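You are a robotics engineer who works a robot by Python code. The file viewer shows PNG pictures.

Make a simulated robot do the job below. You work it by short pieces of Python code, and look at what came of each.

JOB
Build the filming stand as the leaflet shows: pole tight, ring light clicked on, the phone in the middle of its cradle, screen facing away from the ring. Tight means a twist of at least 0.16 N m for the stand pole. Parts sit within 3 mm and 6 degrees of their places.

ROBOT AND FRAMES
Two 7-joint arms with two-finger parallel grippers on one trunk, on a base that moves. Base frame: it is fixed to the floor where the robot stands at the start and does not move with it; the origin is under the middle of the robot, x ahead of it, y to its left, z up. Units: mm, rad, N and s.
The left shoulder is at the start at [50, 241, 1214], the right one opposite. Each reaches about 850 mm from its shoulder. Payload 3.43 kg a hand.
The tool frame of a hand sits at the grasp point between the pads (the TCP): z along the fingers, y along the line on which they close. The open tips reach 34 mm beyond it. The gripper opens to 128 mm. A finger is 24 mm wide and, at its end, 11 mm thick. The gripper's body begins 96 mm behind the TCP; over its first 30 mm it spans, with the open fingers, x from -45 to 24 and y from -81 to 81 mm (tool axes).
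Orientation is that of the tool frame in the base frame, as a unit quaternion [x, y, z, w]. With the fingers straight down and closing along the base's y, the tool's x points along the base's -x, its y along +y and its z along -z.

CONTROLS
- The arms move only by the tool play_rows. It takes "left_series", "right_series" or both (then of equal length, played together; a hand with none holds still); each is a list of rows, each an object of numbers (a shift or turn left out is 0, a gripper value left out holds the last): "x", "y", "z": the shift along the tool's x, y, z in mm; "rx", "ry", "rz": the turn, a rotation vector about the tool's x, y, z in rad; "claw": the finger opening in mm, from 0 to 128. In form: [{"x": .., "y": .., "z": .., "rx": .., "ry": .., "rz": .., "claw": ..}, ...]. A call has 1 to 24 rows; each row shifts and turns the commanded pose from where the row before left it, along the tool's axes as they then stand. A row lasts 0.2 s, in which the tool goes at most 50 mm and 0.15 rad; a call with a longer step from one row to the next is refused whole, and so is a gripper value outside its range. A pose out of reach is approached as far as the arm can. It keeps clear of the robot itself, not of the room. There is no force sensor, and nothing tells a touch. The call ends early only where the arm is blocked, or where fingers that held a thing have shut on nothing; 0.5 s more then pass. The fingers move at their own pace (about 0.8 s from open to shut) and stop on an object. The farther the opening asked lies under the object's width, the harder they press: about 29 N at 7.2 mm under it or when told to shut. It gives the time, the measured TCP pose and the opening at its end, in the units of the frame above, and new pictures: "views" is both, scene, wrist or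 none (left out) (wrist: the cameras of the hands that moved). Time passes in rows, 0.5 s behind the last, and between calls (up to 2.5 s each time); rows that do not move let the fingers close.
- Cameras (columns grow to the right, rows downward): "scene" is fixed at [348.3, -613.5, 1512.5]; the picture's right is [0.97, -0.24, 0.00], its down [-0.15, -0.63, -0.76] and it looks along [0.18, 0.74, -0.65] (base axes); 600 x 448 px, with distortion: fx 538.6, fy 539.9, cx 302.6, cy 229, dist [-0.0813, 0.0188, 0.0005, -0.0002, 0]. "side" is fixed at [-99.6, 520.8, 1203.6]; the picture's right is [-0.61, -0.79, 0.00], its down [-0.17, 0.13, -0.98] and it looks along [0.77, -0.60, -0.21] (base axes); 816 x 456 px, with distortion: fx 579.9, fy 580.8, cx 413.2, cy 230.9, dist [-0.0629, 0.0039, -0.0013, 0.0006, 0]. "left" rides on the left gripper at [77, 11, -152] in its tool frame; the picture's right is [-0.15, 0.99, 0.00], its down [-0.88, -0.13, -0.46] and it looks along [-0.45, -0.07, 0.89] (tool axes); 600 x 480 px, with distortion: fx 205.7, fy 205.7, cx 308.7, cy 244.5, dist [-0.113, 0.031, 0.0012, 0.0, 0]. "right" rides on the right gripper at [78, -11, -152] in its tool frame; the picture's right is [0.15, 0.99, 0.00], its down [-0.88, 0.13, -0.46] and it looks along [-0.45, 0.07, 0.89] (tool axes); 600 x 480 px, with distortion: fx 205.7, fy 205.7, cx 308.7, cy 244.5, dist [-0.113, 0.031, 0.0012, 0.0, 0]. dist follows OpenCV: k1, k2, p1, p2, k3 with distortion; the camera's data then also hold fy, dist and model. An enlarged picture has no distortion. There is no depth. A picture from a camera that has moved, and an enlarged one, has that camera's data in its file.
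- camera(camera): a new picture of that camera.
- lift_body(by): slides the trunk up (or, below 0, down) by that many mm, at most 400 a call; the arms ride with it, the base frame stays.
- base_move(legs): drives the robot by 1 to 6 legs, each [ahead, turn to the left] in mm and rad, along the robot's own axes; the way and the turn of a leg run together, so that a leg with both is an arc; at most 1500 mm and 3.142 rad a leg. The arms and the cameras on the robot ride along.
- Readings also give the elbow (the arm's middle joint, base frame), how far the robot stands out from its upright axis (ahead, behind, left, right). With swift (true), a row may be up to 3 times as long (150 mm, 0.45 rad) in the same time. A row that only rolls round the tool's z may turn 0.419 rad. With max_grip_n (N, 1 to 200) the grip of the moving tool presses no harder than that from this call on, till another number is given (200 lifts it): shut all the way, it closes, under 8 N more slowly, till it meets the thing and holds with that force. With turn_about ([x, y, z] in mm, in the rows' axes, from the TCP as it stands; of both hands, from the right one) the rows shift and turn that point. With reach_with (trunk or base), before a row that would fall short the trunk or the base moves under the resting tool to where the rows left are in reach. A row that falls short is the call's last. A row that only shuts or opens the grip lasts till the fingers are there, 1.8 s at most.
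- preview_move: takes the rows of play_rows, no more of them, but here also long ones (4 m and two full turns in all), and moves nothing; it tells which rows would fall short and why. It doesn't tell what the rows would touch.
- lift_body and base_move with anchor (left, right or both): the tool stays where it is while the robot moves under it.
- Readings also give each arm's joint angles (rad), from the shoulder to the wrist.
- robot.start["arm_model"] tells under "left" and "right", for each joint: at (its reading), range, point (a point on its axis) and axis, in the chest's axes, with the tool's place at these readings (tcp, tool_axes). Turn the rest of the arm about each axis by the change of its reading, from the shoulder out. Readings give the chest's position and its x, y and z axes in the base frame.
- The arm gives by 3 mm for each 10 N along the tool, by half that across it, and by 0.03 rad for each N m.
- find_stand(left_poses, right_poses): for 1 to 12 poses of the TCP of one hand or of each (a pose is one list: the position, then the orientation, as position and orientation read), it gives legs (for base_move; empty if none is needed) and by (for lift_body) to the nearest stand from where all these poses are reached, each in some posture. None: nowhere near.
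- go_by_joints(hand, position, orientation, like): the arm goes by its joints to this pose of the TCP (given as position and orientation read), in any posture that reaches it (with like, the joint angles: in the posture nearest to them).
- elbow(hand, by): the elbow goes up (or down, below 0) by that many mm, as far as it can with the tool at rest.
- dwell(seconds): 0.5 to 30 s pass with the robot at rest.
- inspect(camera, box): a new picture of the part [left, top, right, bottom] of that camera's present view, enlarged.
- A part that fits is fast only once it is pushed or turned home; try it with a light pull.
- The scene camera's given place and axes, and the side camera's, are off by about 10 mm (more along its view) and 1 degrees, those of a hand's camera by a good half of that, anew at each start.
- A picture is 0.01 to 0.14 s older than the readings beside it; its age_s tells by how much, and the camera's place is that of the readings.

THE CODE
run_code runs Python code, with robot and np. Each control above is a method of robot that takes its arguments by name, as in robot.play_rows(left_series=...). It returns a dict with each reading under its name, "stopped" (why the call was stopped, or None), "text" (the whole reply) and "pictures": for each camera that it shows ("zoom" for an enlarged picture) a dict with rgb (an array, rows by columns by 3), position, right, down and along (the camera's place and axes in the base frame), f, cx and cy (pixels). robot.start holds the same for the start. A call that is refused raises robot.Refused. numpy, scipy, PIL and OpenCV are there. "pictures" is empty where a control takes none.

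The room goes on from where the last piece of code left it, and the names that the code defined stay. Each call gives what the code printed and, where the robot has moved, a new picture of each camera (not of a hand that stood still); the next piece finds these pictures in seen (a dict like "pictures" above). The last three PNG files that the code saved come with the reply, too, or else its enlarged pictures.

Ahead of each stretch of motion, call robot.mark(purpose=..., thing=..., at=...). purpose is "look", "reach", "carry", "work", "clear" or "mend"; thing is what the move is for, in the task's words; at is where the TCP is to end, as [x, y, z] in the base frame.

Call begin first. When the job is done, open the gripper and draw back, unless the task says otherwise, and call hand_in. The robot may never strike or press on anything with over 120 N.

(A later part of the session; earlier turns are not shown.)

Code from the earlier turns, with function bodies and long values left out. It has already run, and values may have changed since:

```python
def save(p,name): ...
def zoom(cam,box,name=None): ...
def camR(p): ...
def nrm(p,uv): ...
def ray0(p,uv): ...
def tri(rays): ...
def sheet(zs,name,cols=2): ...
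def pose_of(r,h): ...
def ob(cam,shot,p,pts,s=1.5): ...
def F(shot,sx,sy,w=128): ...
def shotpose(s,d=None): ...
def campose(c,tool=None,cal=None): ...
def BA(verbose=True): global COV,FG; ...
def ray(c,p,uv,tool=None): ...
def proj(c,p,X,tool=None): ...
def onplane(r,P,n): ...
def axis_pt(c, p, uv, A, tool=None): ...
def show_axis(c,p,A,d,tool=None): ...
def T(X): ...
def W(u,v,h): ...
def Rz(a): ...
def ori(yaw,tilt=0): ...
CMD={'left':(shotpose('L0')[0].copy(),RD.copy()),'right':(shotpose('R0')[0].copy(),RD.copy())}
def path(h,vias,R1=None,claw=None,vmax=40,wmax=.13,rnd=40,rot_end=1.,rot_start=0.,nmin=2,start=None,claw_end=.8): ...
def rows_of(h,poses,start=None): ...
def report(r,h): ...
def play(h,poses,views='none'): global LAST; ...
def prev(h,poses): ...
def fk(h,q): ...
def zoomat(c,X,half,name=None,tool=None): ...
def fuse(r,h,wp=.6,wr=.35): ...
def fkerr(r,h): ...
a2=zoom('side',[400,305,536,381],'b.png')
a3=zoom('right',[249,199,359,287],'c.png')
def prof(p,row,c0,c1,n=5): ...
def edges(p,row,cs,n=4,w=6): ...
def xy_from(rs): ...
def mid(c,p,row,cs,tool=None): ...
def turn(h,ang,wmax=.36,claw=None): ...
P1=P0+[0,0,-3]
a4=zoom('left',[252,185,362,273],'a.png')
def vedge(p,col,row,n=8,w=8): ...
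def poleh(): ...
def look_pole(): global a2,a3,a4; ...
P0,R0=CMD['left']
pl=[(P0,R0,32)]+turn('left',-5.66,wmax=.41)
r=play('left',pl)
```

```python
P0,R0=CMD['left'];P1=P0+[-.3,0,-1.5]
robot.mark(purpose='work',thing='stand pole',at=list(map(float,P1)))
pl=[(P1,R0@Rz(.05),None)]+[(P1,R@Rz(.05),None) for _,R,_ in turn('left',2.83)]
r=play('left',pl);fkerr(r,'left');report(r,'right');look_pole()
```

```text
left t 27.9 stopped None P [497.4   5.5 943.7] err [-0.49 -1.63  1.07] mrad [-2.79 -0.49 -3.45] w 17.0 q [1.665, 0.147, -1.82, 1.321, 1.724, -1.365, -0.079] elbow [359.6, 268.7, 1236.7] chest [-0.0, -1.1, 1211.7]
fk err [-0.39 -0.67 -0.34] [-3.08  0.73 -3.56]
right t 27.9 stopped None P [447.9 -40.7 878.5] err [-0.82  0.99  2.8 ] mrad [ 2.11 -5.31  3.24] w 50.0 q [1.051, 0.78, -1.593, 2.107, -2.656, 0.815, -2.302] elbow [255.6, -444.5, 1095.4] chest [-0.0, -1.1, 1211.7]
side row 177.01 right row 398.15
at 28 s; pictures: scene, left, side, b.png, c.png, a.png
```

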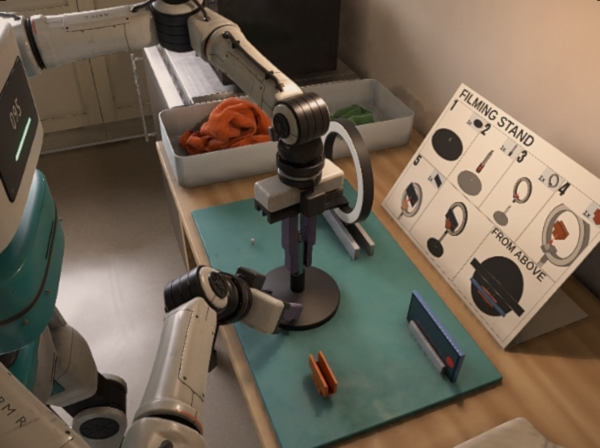

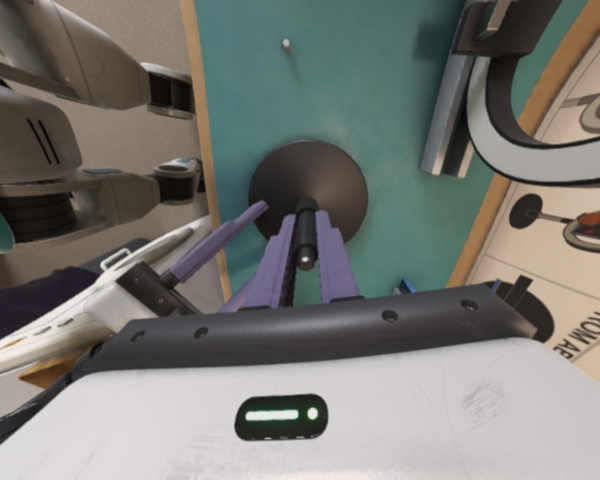

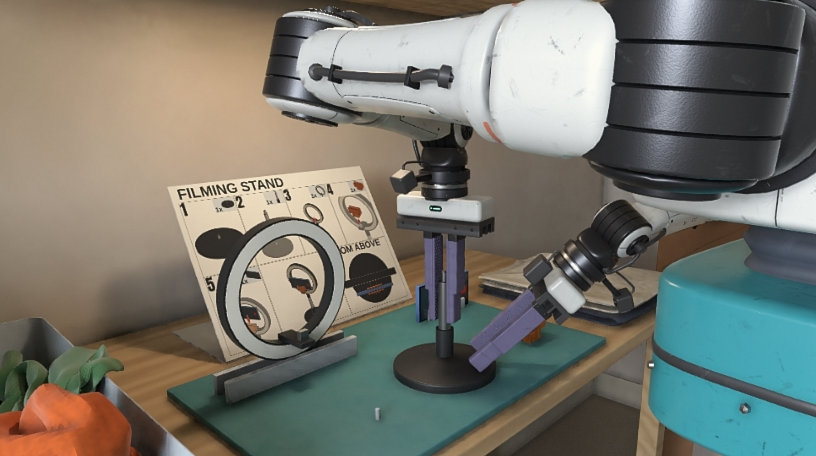

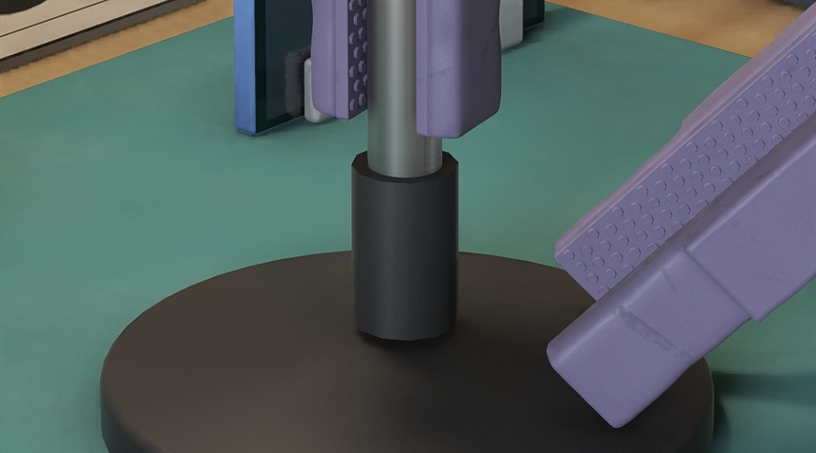

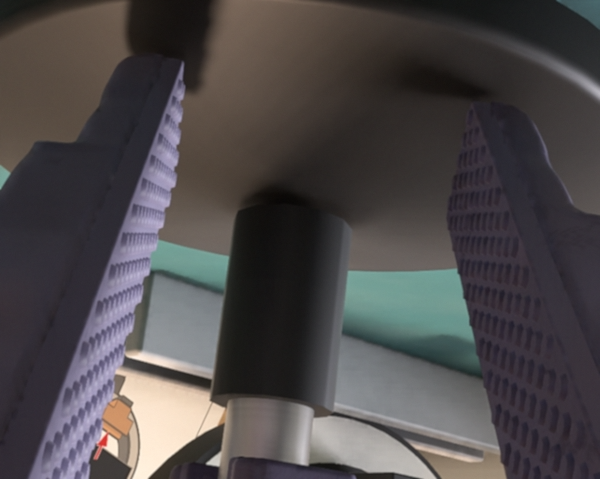

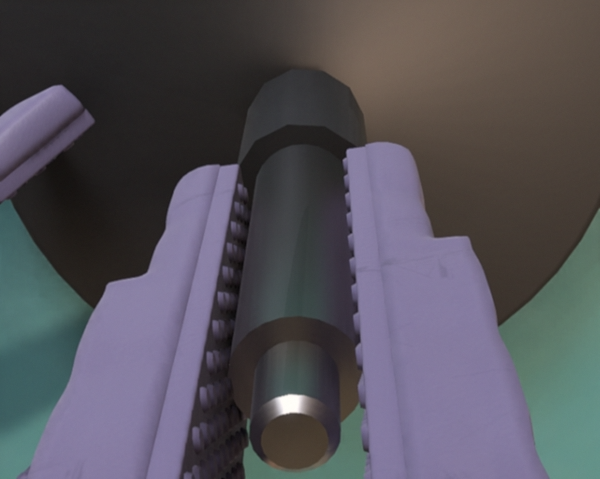

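```python
robot.mark(purpose='work',thing='stand pole',at=list(map(float,CMD['left'][0])))
r=play('left',turn('left',2.80));fkerr(r,'left');report(r,'right');look_pole()
```

```text
left t 30.0 stopped None P [495.    7.3 943. ] err [-2.89  0.17  0.37] mrad [ 0.85  1.81 -2.22] w 17.0 q [1.604, 0.159, -1.733, 1.319, 1.644, -1.428, -2.871] elbow [361.5, 272.3, 1220.6] chest [-0.4, -0.8, 1212.0]
fk err [-0.23  0.23 -1.09] [-0.04  1.88 -1.03]
right t 30.0 stopped None P [447.9 -40.7 878.5] err [-0.82  0.99  2.8 ] mrad [ 4.52 -9.14  1.66] w 50.0 q [1.049, 0.78, -1.593, 2.105, -2.662, 0.813, -2.3] elbow [255.6, -444.5, 1095.4] chest [-0.4, -0.8, 1212.0]
side row 178.6 right row 395.87
at 30 s; pictures: scene, left, side, b.png, c.png, a.png
```

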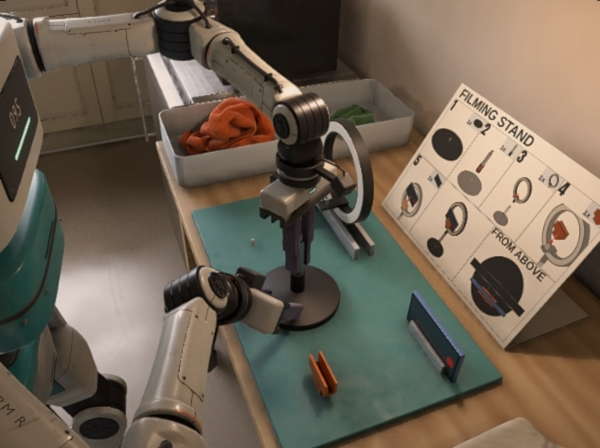

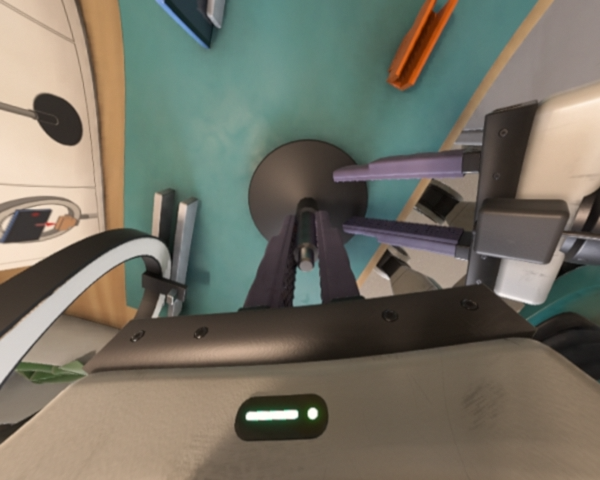

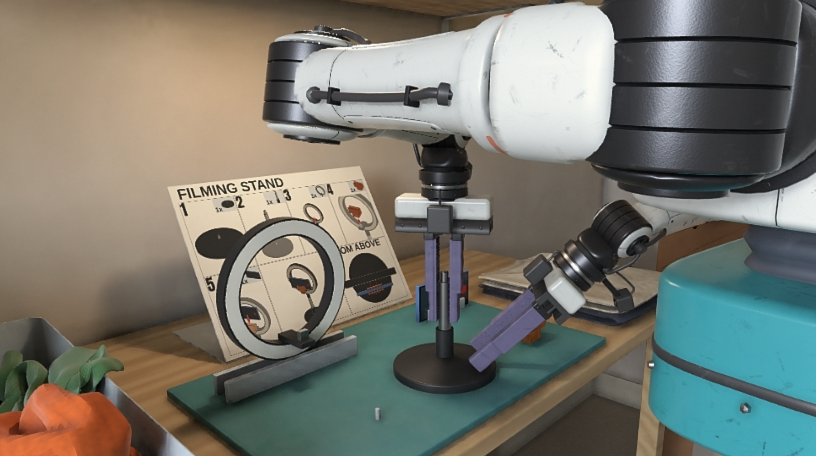

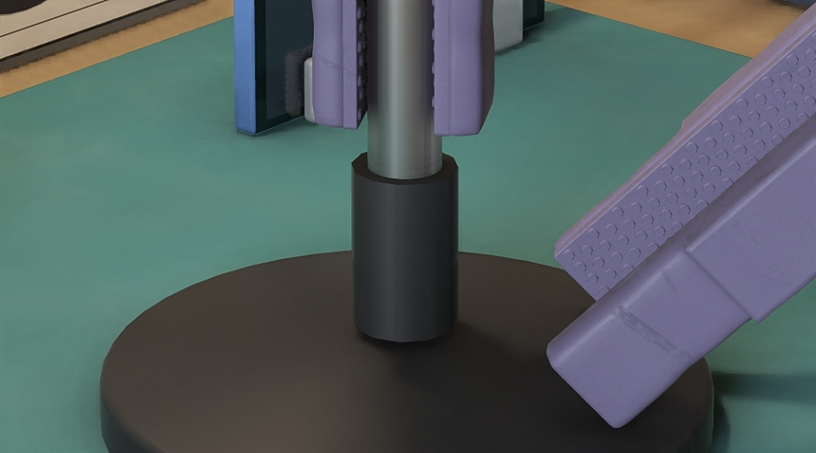

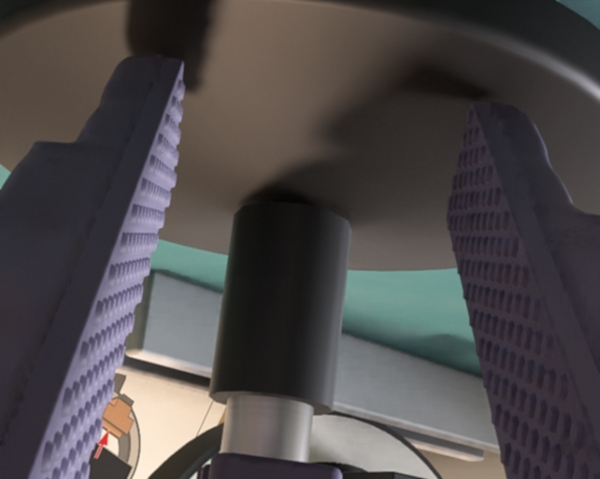

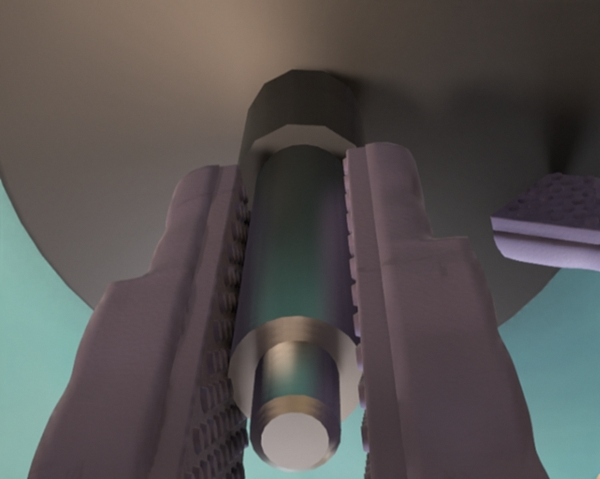

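```python
robot.mark(purpose='work',thing='stand pole',at=list(map(float,CMD['left'][0])))
P0,R0=CMD['left']
pl=[(P0,R0,32)]+turn('left',-5.72,wmax=.41)
pl.append((pl[-1][0],pl[-1][1],0))
r=play('left',pl);fkerr(r,'left');look_pole();g0=a4
if not r['stopped'] and 15<r['left_width']<19:
    P0,R0=CMD['left'];P1=P0+[0,0,-1.3]
    pl=[(P1,R0@Rz(.05),None)]+[(P1,R@Rz(.05),None) for _,R,_ in turn('left',2.30)]
    r=play('left',pl);fkerr(r,'left');report(r,'right');look_pole()
    sheet([g0,a4],'a.png')
```

```text
left t 35.2 stopped None P [497.3   7.6 941.3] err [-0.59  0.47 -1.33] mrad [-3.    2.64  2.86] w 17.1 q [1.738, 0.124, -1.939, 1.321, 1.829, -1.281, 2.829] elbow [358.1, 261.7, 1259.2] chest [-0.9, -1.3, 1214.0]
fk err [-0.25  0.35 -0.6 ] [-2.07  1.07  2.79]
side row 178.65 right row 395.84
left t 37.4 stopped None P [497.2   5.6 940.5] err [-0.69 -1.53 -0.83] mrad [ 0.64  1.9  -6.12] w 17.1 q [1.662, 0.143, -1.826, 1.316, 1.721, -1.361, 0.49] elbow [357.3, 267.1, 1235.8] chest [-0.8, -1.5, 1214.1]
fk err [ 0.38 -0.48  0.4 ] [ 0.5  -0.96 -3.77]
right t 37.4 stopped None P [447.9 -40.6 878.5] err [-0.82  1.09  2.8 ] mrad [ 6.23 -8.43  2.36] w 50.0 q [1.045, 0.78, -1.595, 2.105, -2.665, 0.813, -2.299] elbow [255.6, -444.5, 1095.4] chest [-0.8, -1.5, 1214.1]
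side row 180.19 right row 393.89
at 37 s; pictures: scene, left, side, b.png, c.png, a.png
```

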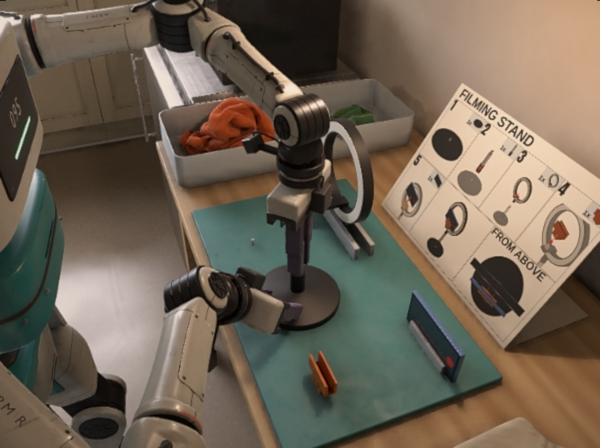

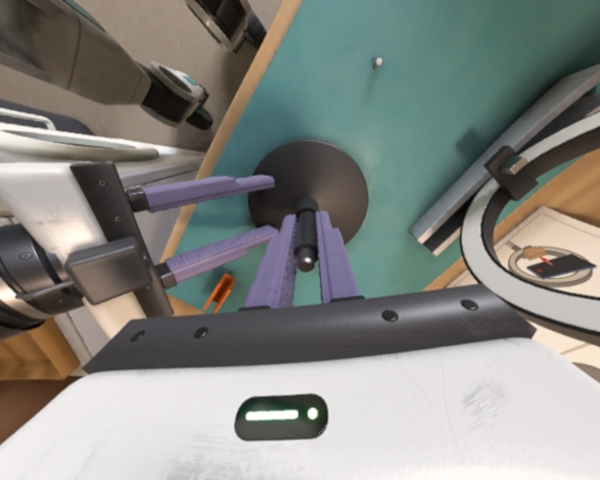

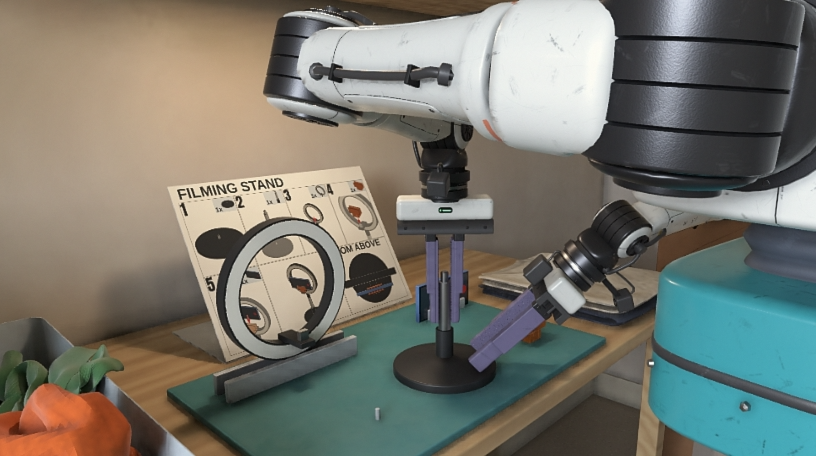

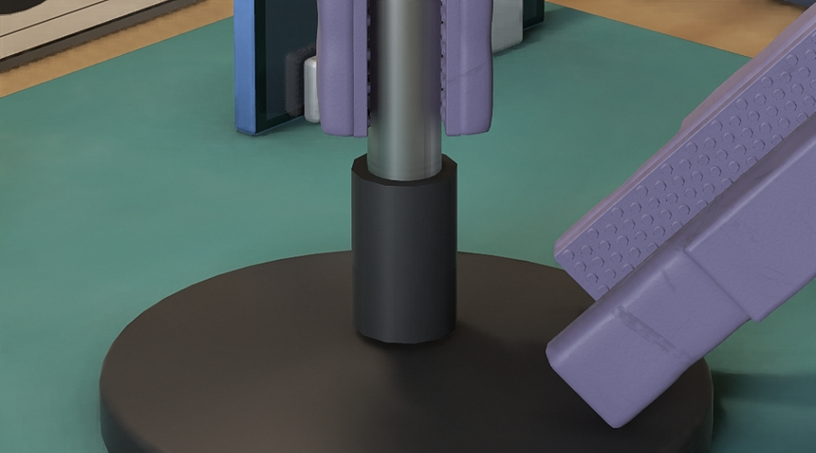

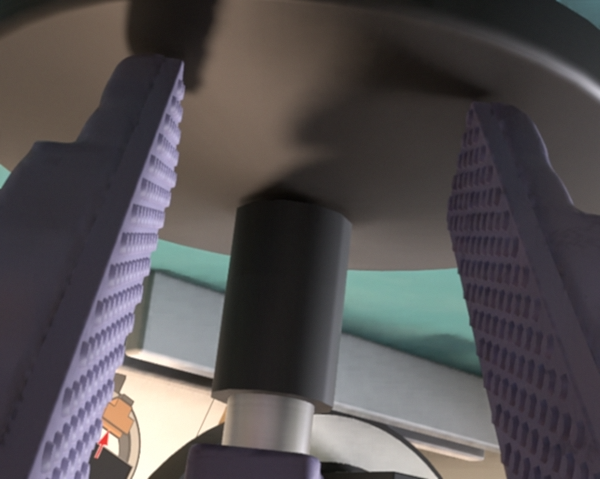

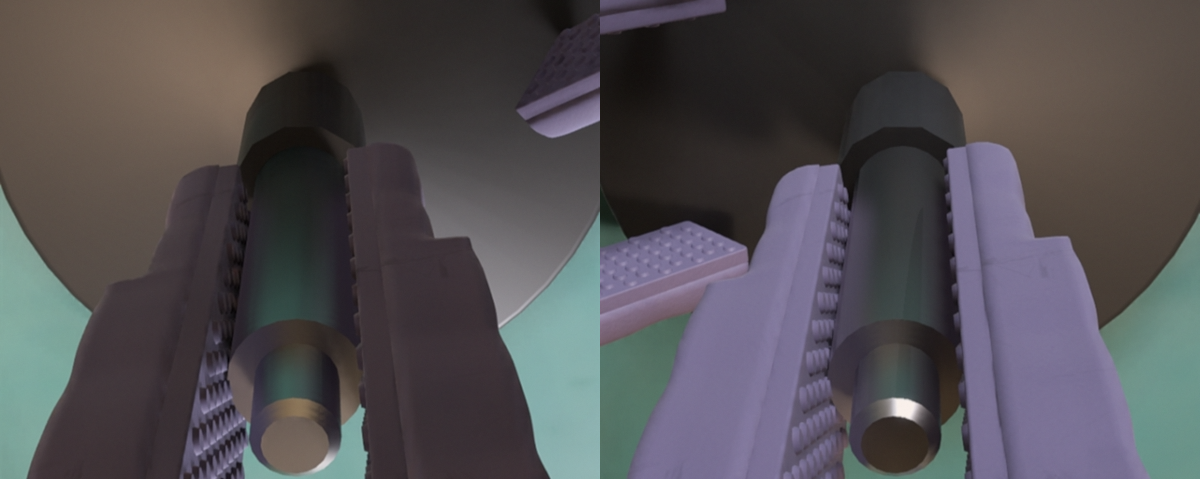

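```python
robot.mark(purpose='work',thing='stand pole',at=list(map(float,CMD['left'][0])))
g1=a4
r=play('left',turn('left',1.8));fkerr(r,'left');report(r,'right');look_pole();sheet([g1,a4],'a.png')
```

```text
left t 38.9 stopped None P [495.7   5.9 941.1] err [-2.19 -1.23 -0.23] mrad [0.   0.   0.03] w 17.1 q [1.63, 0.154, -1.773, 1.321, 1.677, -1.398, -1.299] elbow [358.3, 267.3, 1228.2] chest [-0.9, -0.1, 1212.5]
fk err [-0.36 -0.27  0.22] [-0.95  0.05  1.05]
right t 38.9 stopped None P [447.9 -40.6 878.5] err [-0.82  1.09  2.8 ] mrad [ 6.23 -8.43  2.36] w 50.0 q [1.049, 0.78, -1.593, 2.107, -2.66, 0.815, -2.3] elbow [251.9, -444.7, 1093.7] chest [-0.9, -0.1, 1212.5]
side row 181.15 right row 392.46
at 39 s; pictures: scene, left, side, b.png, c.png, a.png
```

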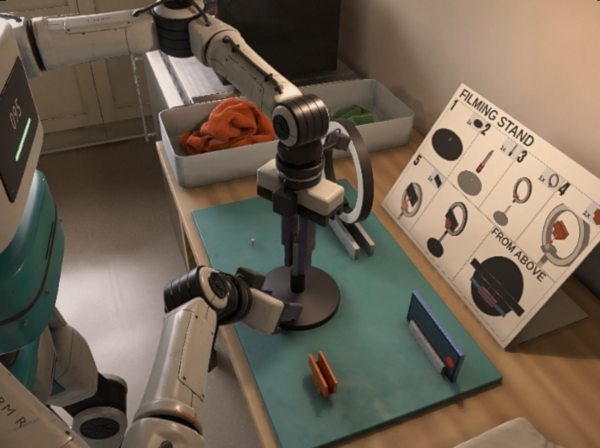

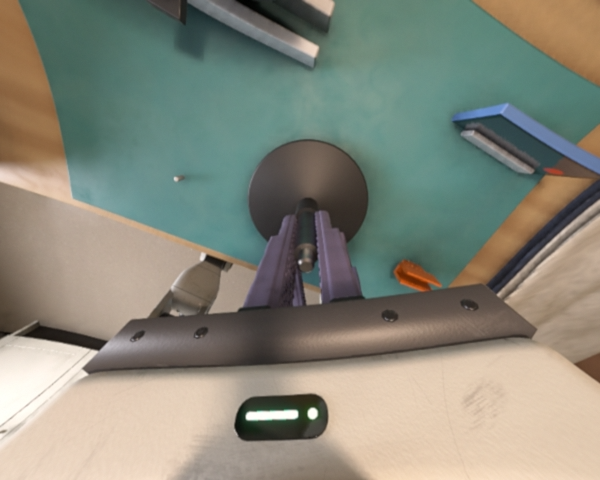

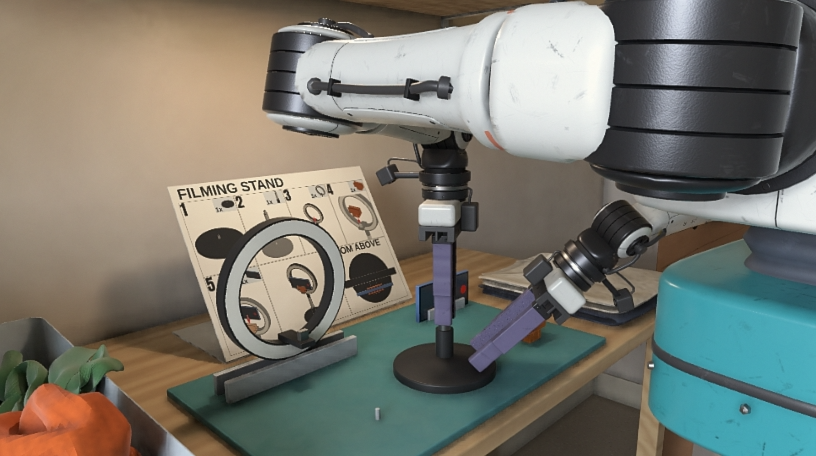

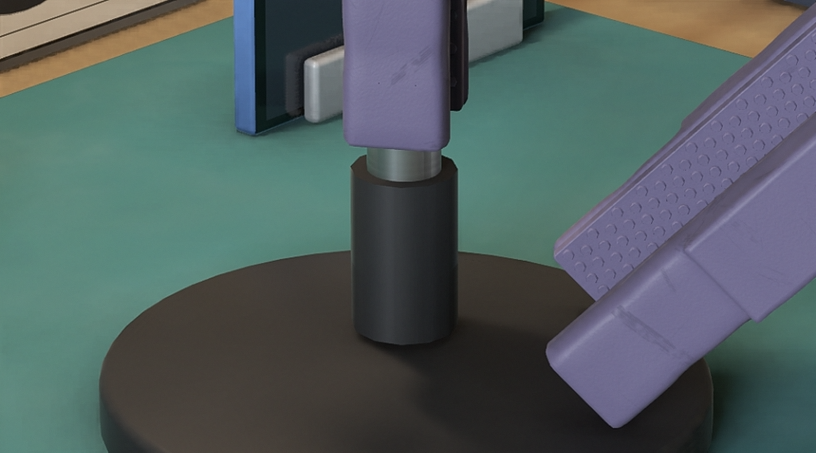

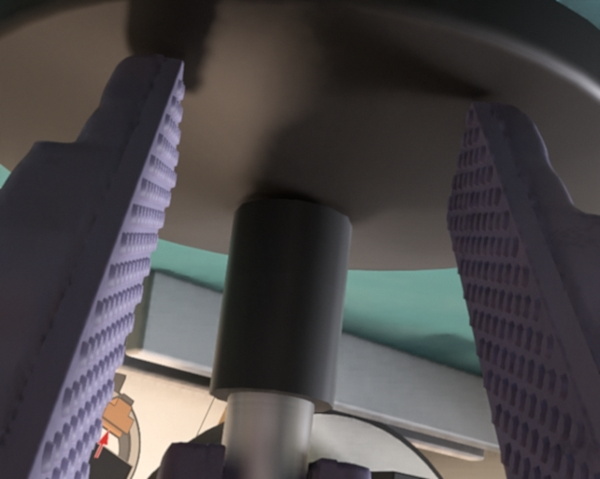

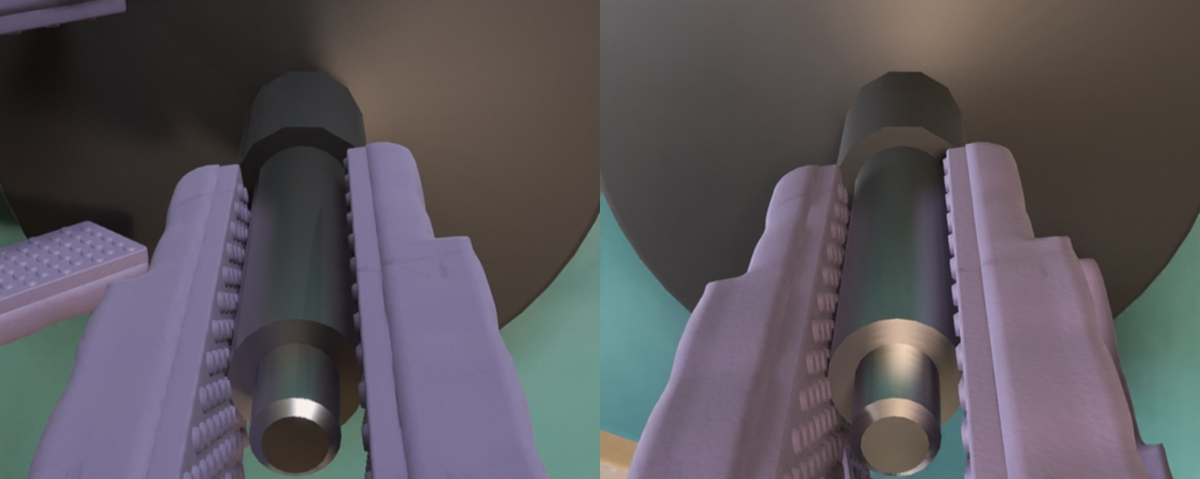

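```python
robot.mark(purpose='work',thing='stand pole',at=list(map(float,CMD['left'][0])))
g1=a4
r=play('left',turn('left',1.6));fkerr(r,'left');report(r,'right');look_pole();sheet([g1,a4],'a.png')
```

```text
left t 40.4 stopped None P [497.4   6.4 941. ] err [-0.49 -0.73 -0.33] mrad [0.   0.   1.82] w 17.1 q [1.597, 0.159, -1.733, 1.319, 1.637, -1.424, -2.896] elbow [359.7, 271.5, 1218.5] chest [-1.7, -0.3, 1214.2]
fk err [-0.26  0.03 -0.72] [-0.88  0.93  2.97]
right t 40.4 stopped None P [448.  -40.5 878.5] err [-0.72  1.19  2.8 ] mrad [ 4.52 -9.14  1.66] w 50.0 q [1.045, 0.78, -1.595, 2.103, -2.665, 0.812, -2.299] elbow [253.1, -444.8, 1094.8] chest [-1.7, -0.3, 1214.2]
side row 182.08 right row 391.08
at 40 s; pictures: scene, left, side, b.png, c.png, a.png
```

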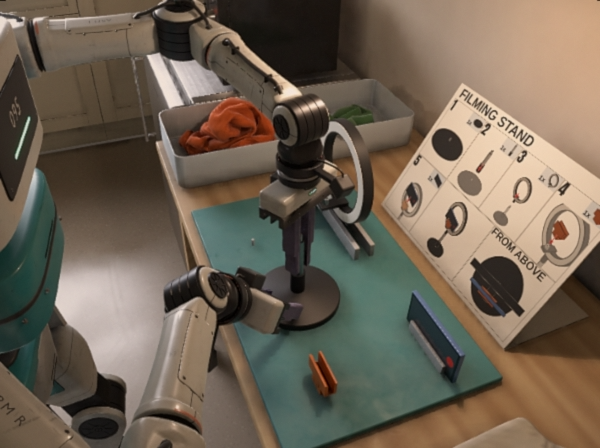

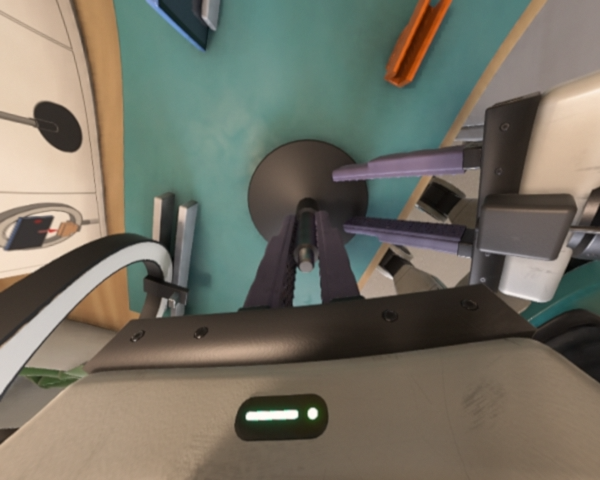

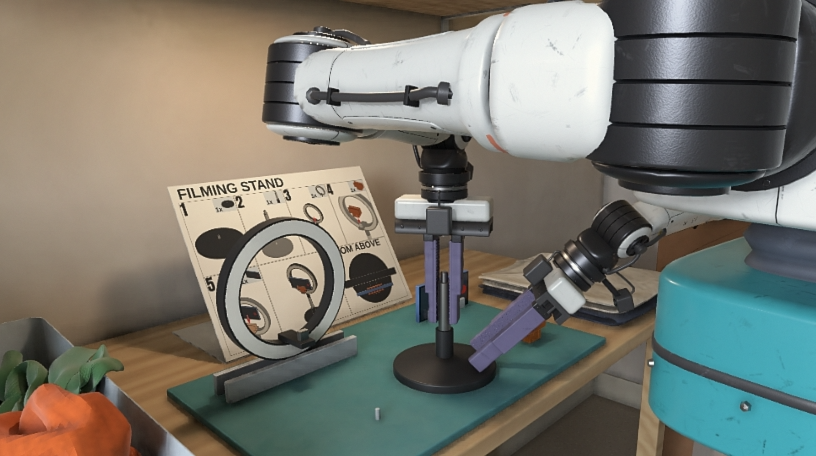

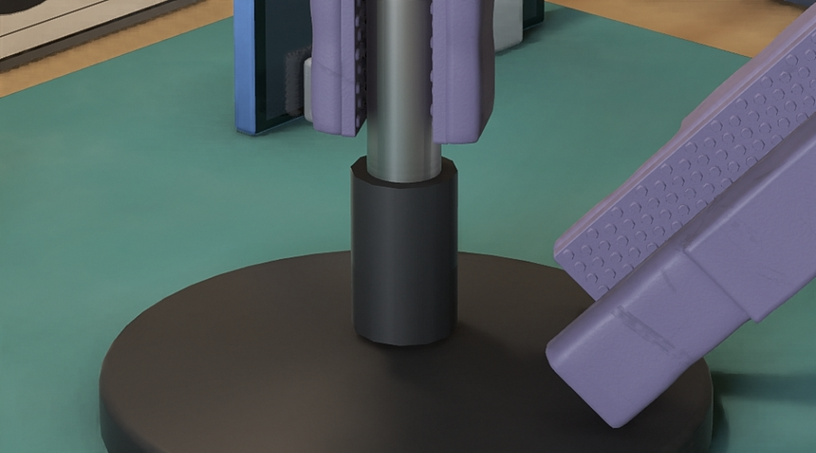

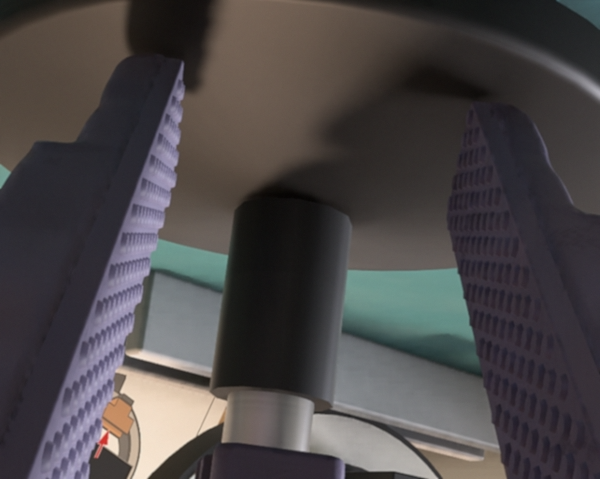

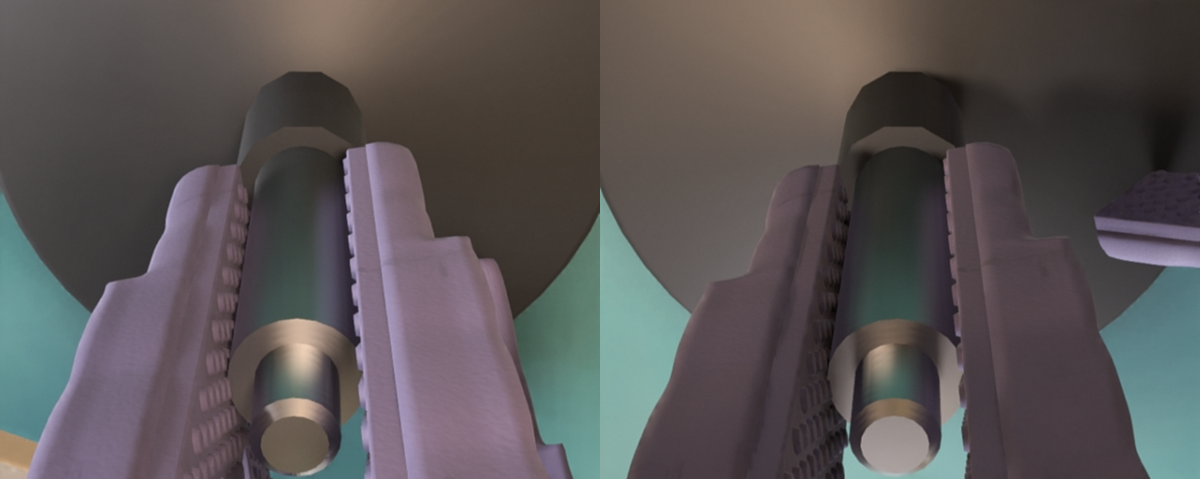

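```python
robot.mark(purpose='work',thing='stand pole',at=list(map(float,CMD['left'][0])))
P0,R0=CMD['left']
pl=[(P0,R0,32)]+turn('left',-5.2,wmax=.41)
pl.append((pl[-1][0],pl[-1][1],0))
r=play('left',pl);fkerr(r,'left');look_pole();g0=a4
if not r['stopped'] and 15<r['left_width']<19:
    P0,R0=CMD['left'];P1=P0+[0,0,-1.3]
    pl=[(P1,R0@Rz(.05),None)]+[(P1,R@Rz(.05),None) for _,R,_ in turn('left',1.75,wmax=.3)]
    r=play('left',pl);fkerr(r,'left');report(r,'right');look_pole()
    sheet([g0,a4],'a.png')
```

```text
left t 45.1 stopped None P [497.8   7.9 940.6] err [-0.09  0.77 -0.73] mrad [ 1.09 -1.68  5.19] w 17.0 q [1.721, 0.131, -1.913, 1.321, 1.799, -1.299, 2.286] elbow [356.4, 263.1, 1251.4] chest [-0.9, -0.5, 1212.4]
fk err [ 1.02  1.15 -0.84] [-0.09 -3.66  4.36]
side row 182.08 right row 391.11
left t 47.1 stopped None P [497.6   5.4 941. ] err [-0.29 -1.73  0.97] mrad [-0.64 -1.89 -1.68] w 17.0 q [1.656, 0.145, -1.817, 1.316, 1.714, -1.365, 0.492] elbow [359.3, 267.0, 1234.8] chest [-0.5, -0.9, 1212.0]
fk err [ 0.47 -0.88 -0.39] [-2.08 -0.85 -1.99]
right t 47.1 stopped None P [448.  -40.5 878.5] err [-0.72  1.19  2.8 ] mrad [ 6.23 -8.43  2.36] w 49.5 q [1.049, 0.78, -1.593, 2.107, -2.662, 0.815, -2.299] elbow [252.8, -445.1, 1097.3] chest [-0.5, -0.9, 1212.0]
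side row 183.51 right row 389.77
at 47 s; pictures: scene, left, side, b.png, c.png, a.png
```

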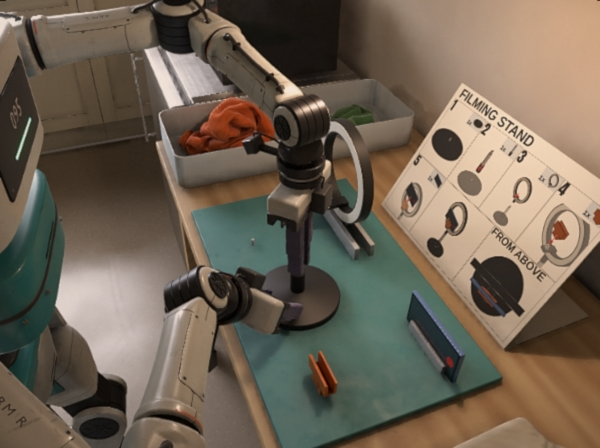

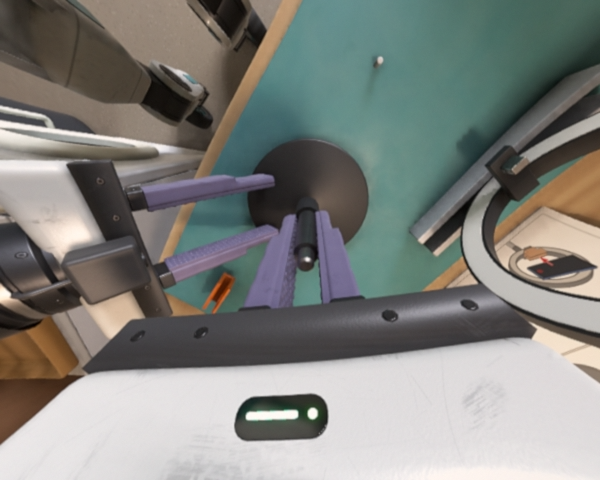

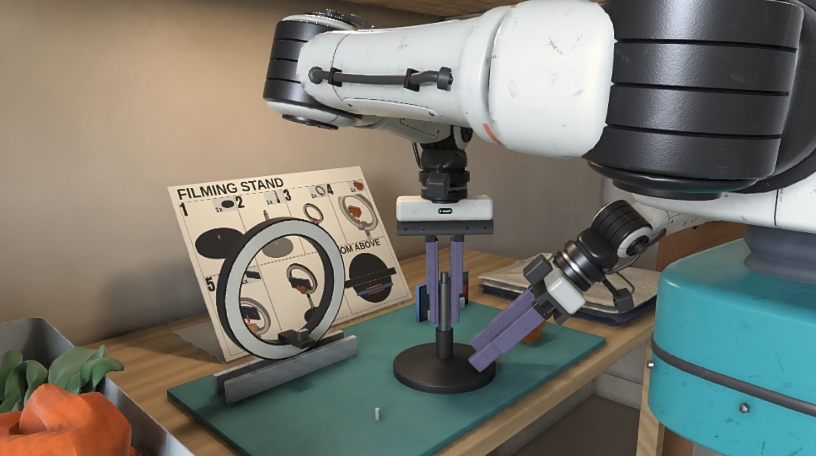

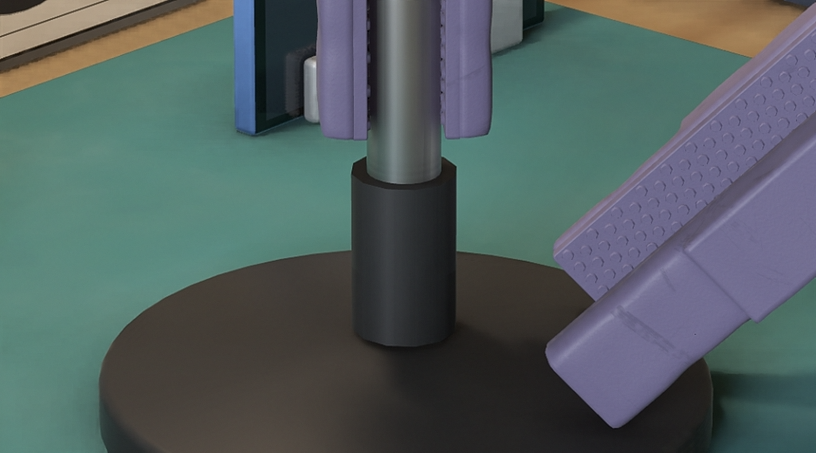

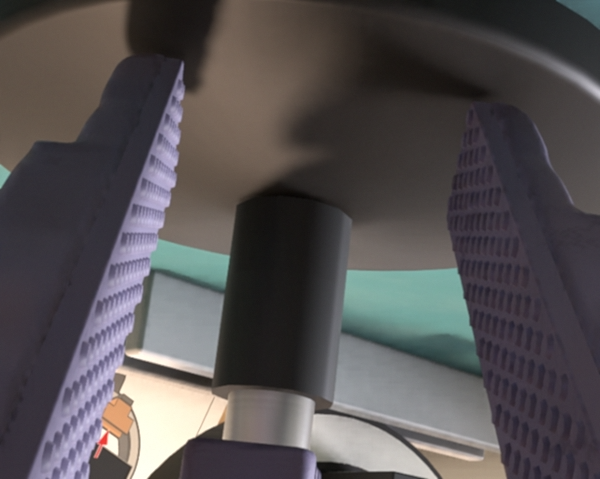

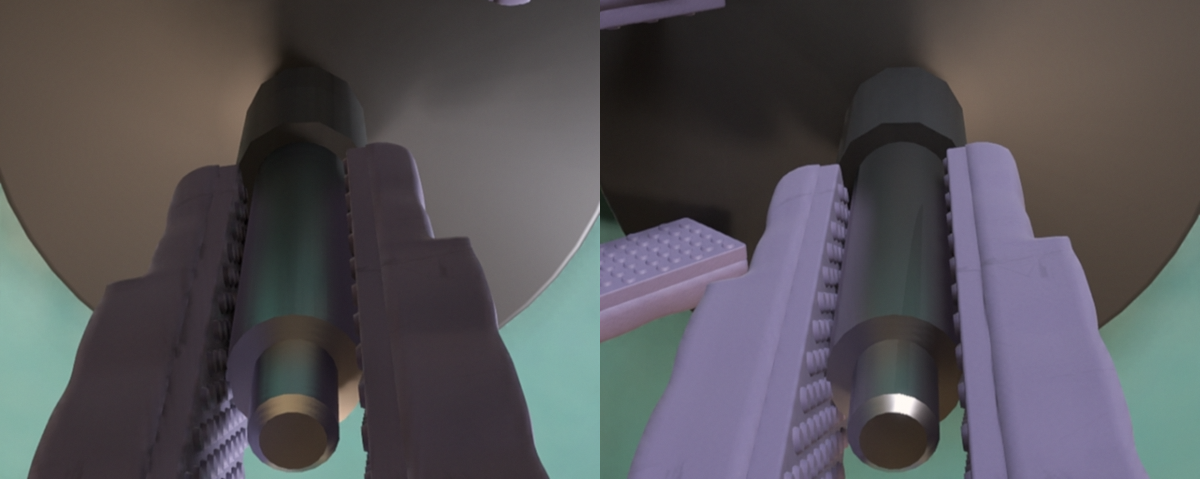

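```python
robot.mark(purpose='work',thing='stand pole',at=list(map(float,CMD['left'][0])))
g1=a4;s1=a2
r=play('left',turn('left',.8,wmax=.2));fkerr(r,'left');report(r,'right');look_pole();sheet([g1,a4],'a.png')
```

```text
left t 48.4 stopped None P [498.4   5.6 940.4] err [ 0.51 -1.53  0.37] mrad [-1.33 -1.5  -0.02] w 17.0 q [1.648, 0.147, -1.803, 1.318, 1.703, -1.374, -0.304] elbow [359.4, 266.4, 1231.0] chest [-0.8, -0.9, 1212.0]
fk err [-0.12 -1.55  0.13] [-3.32 -0.54 -1.24]
right t 48.4 stopped None P [448.  -40.5 878.5] err [-0.72  1.19  2.8 ] mrad [ 6.23 -8.43  2.36] w 49.5 q [1.049, 0.78, -1.593, 2.107, -2.662, 0.813, -2.299] elbow [252.8, -445.1, 1097.3] chest [-0.8, -0.9, 1212.0]
side row 183.88 right row 389.04
at 48 s; pictures: scene, left, side, b.png, c.png, a.png
```

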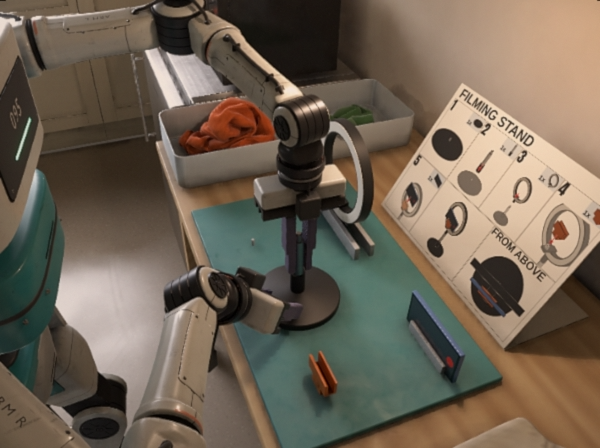

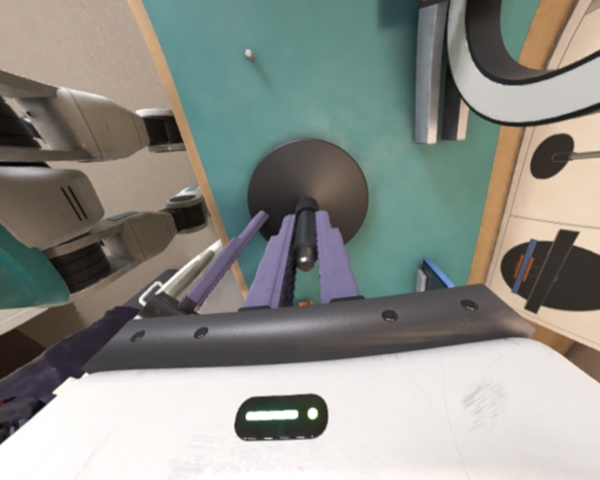

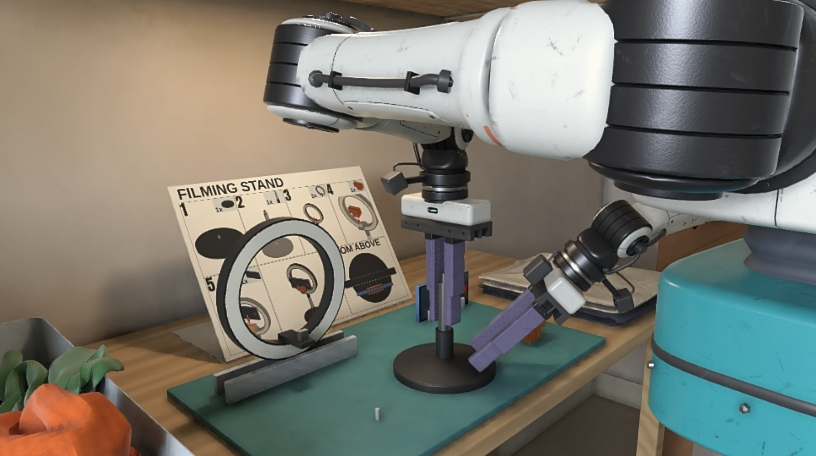

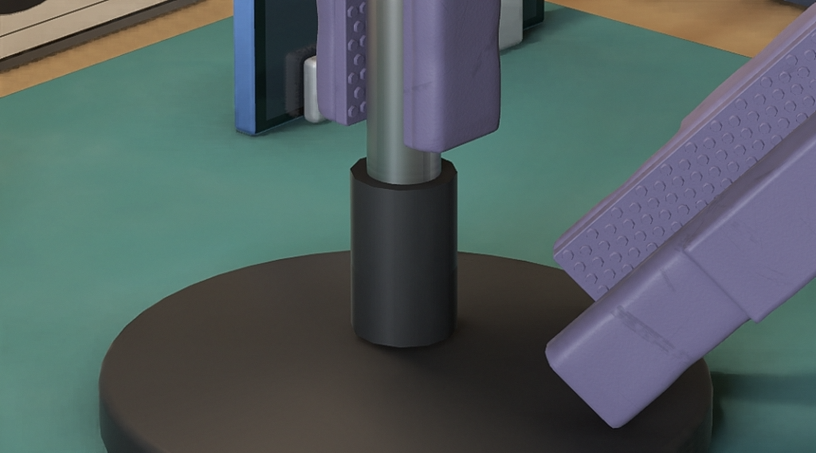

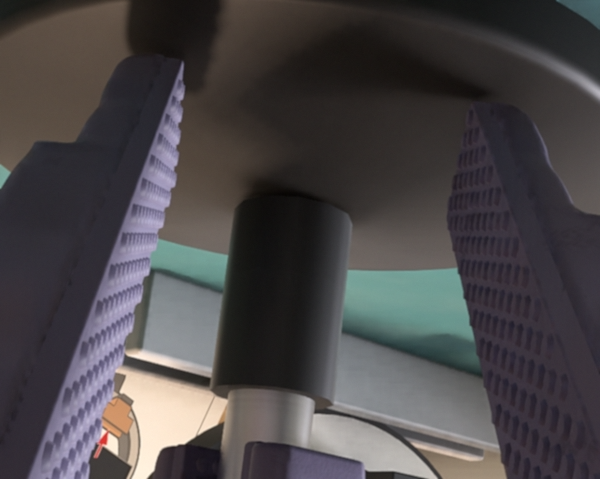

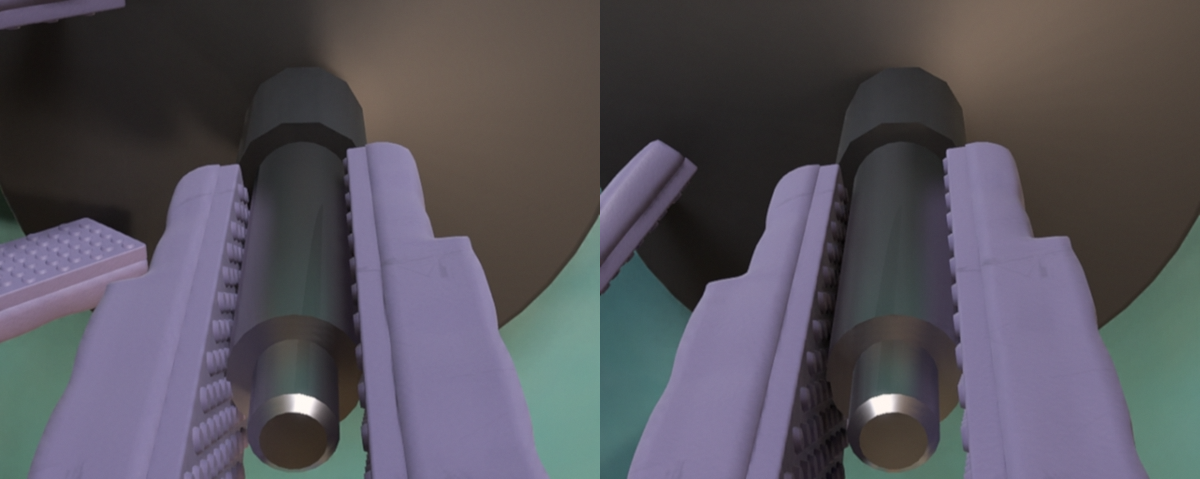

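```python
robot.mark(purpose='work',thing='stand pole',at=list(map(float,CMD['left'][0])))
g1=a4;s1=a2
r=play('left',turn('left',1.3,wmax=.3));fkerr(r,'left');report(r,'right');look_pole();sheet([g1,a4],'a.png')
```

```text
left t 49.9 stopped None P [494.1   6.  940.2] err [-3.79 -1.13  0.17] mrad [-0.77  3.93 -5.07] w 17.0 q [1.614, 0.154, -1.758, 1.319, 1.662, -1.408, -1.604] elbow [359.3, 266.8, 1223.8] chest [-1.2, -0.8, 1212.5]
fk err [-1.41 -0.81 -1.08] [-0.67  3.91 -5.27]
right t 49.9 stopped None P [448.  -40.4 878.5] err [-0.72  1.29  2.8 ] mrad [ 4.52 -9.14  1.66] w 49.5 q [1.047, 0.78, -1.593, 2.105, -2.663, 0.812, -2.3] elbow [252.6, -445.1, 1094.7] chest [-1.2, -0.8, 1212.5]
side row 184.59 right row 387.99
at 50 s; pictures: scene, left, side, b.png, c.png, a.png
```

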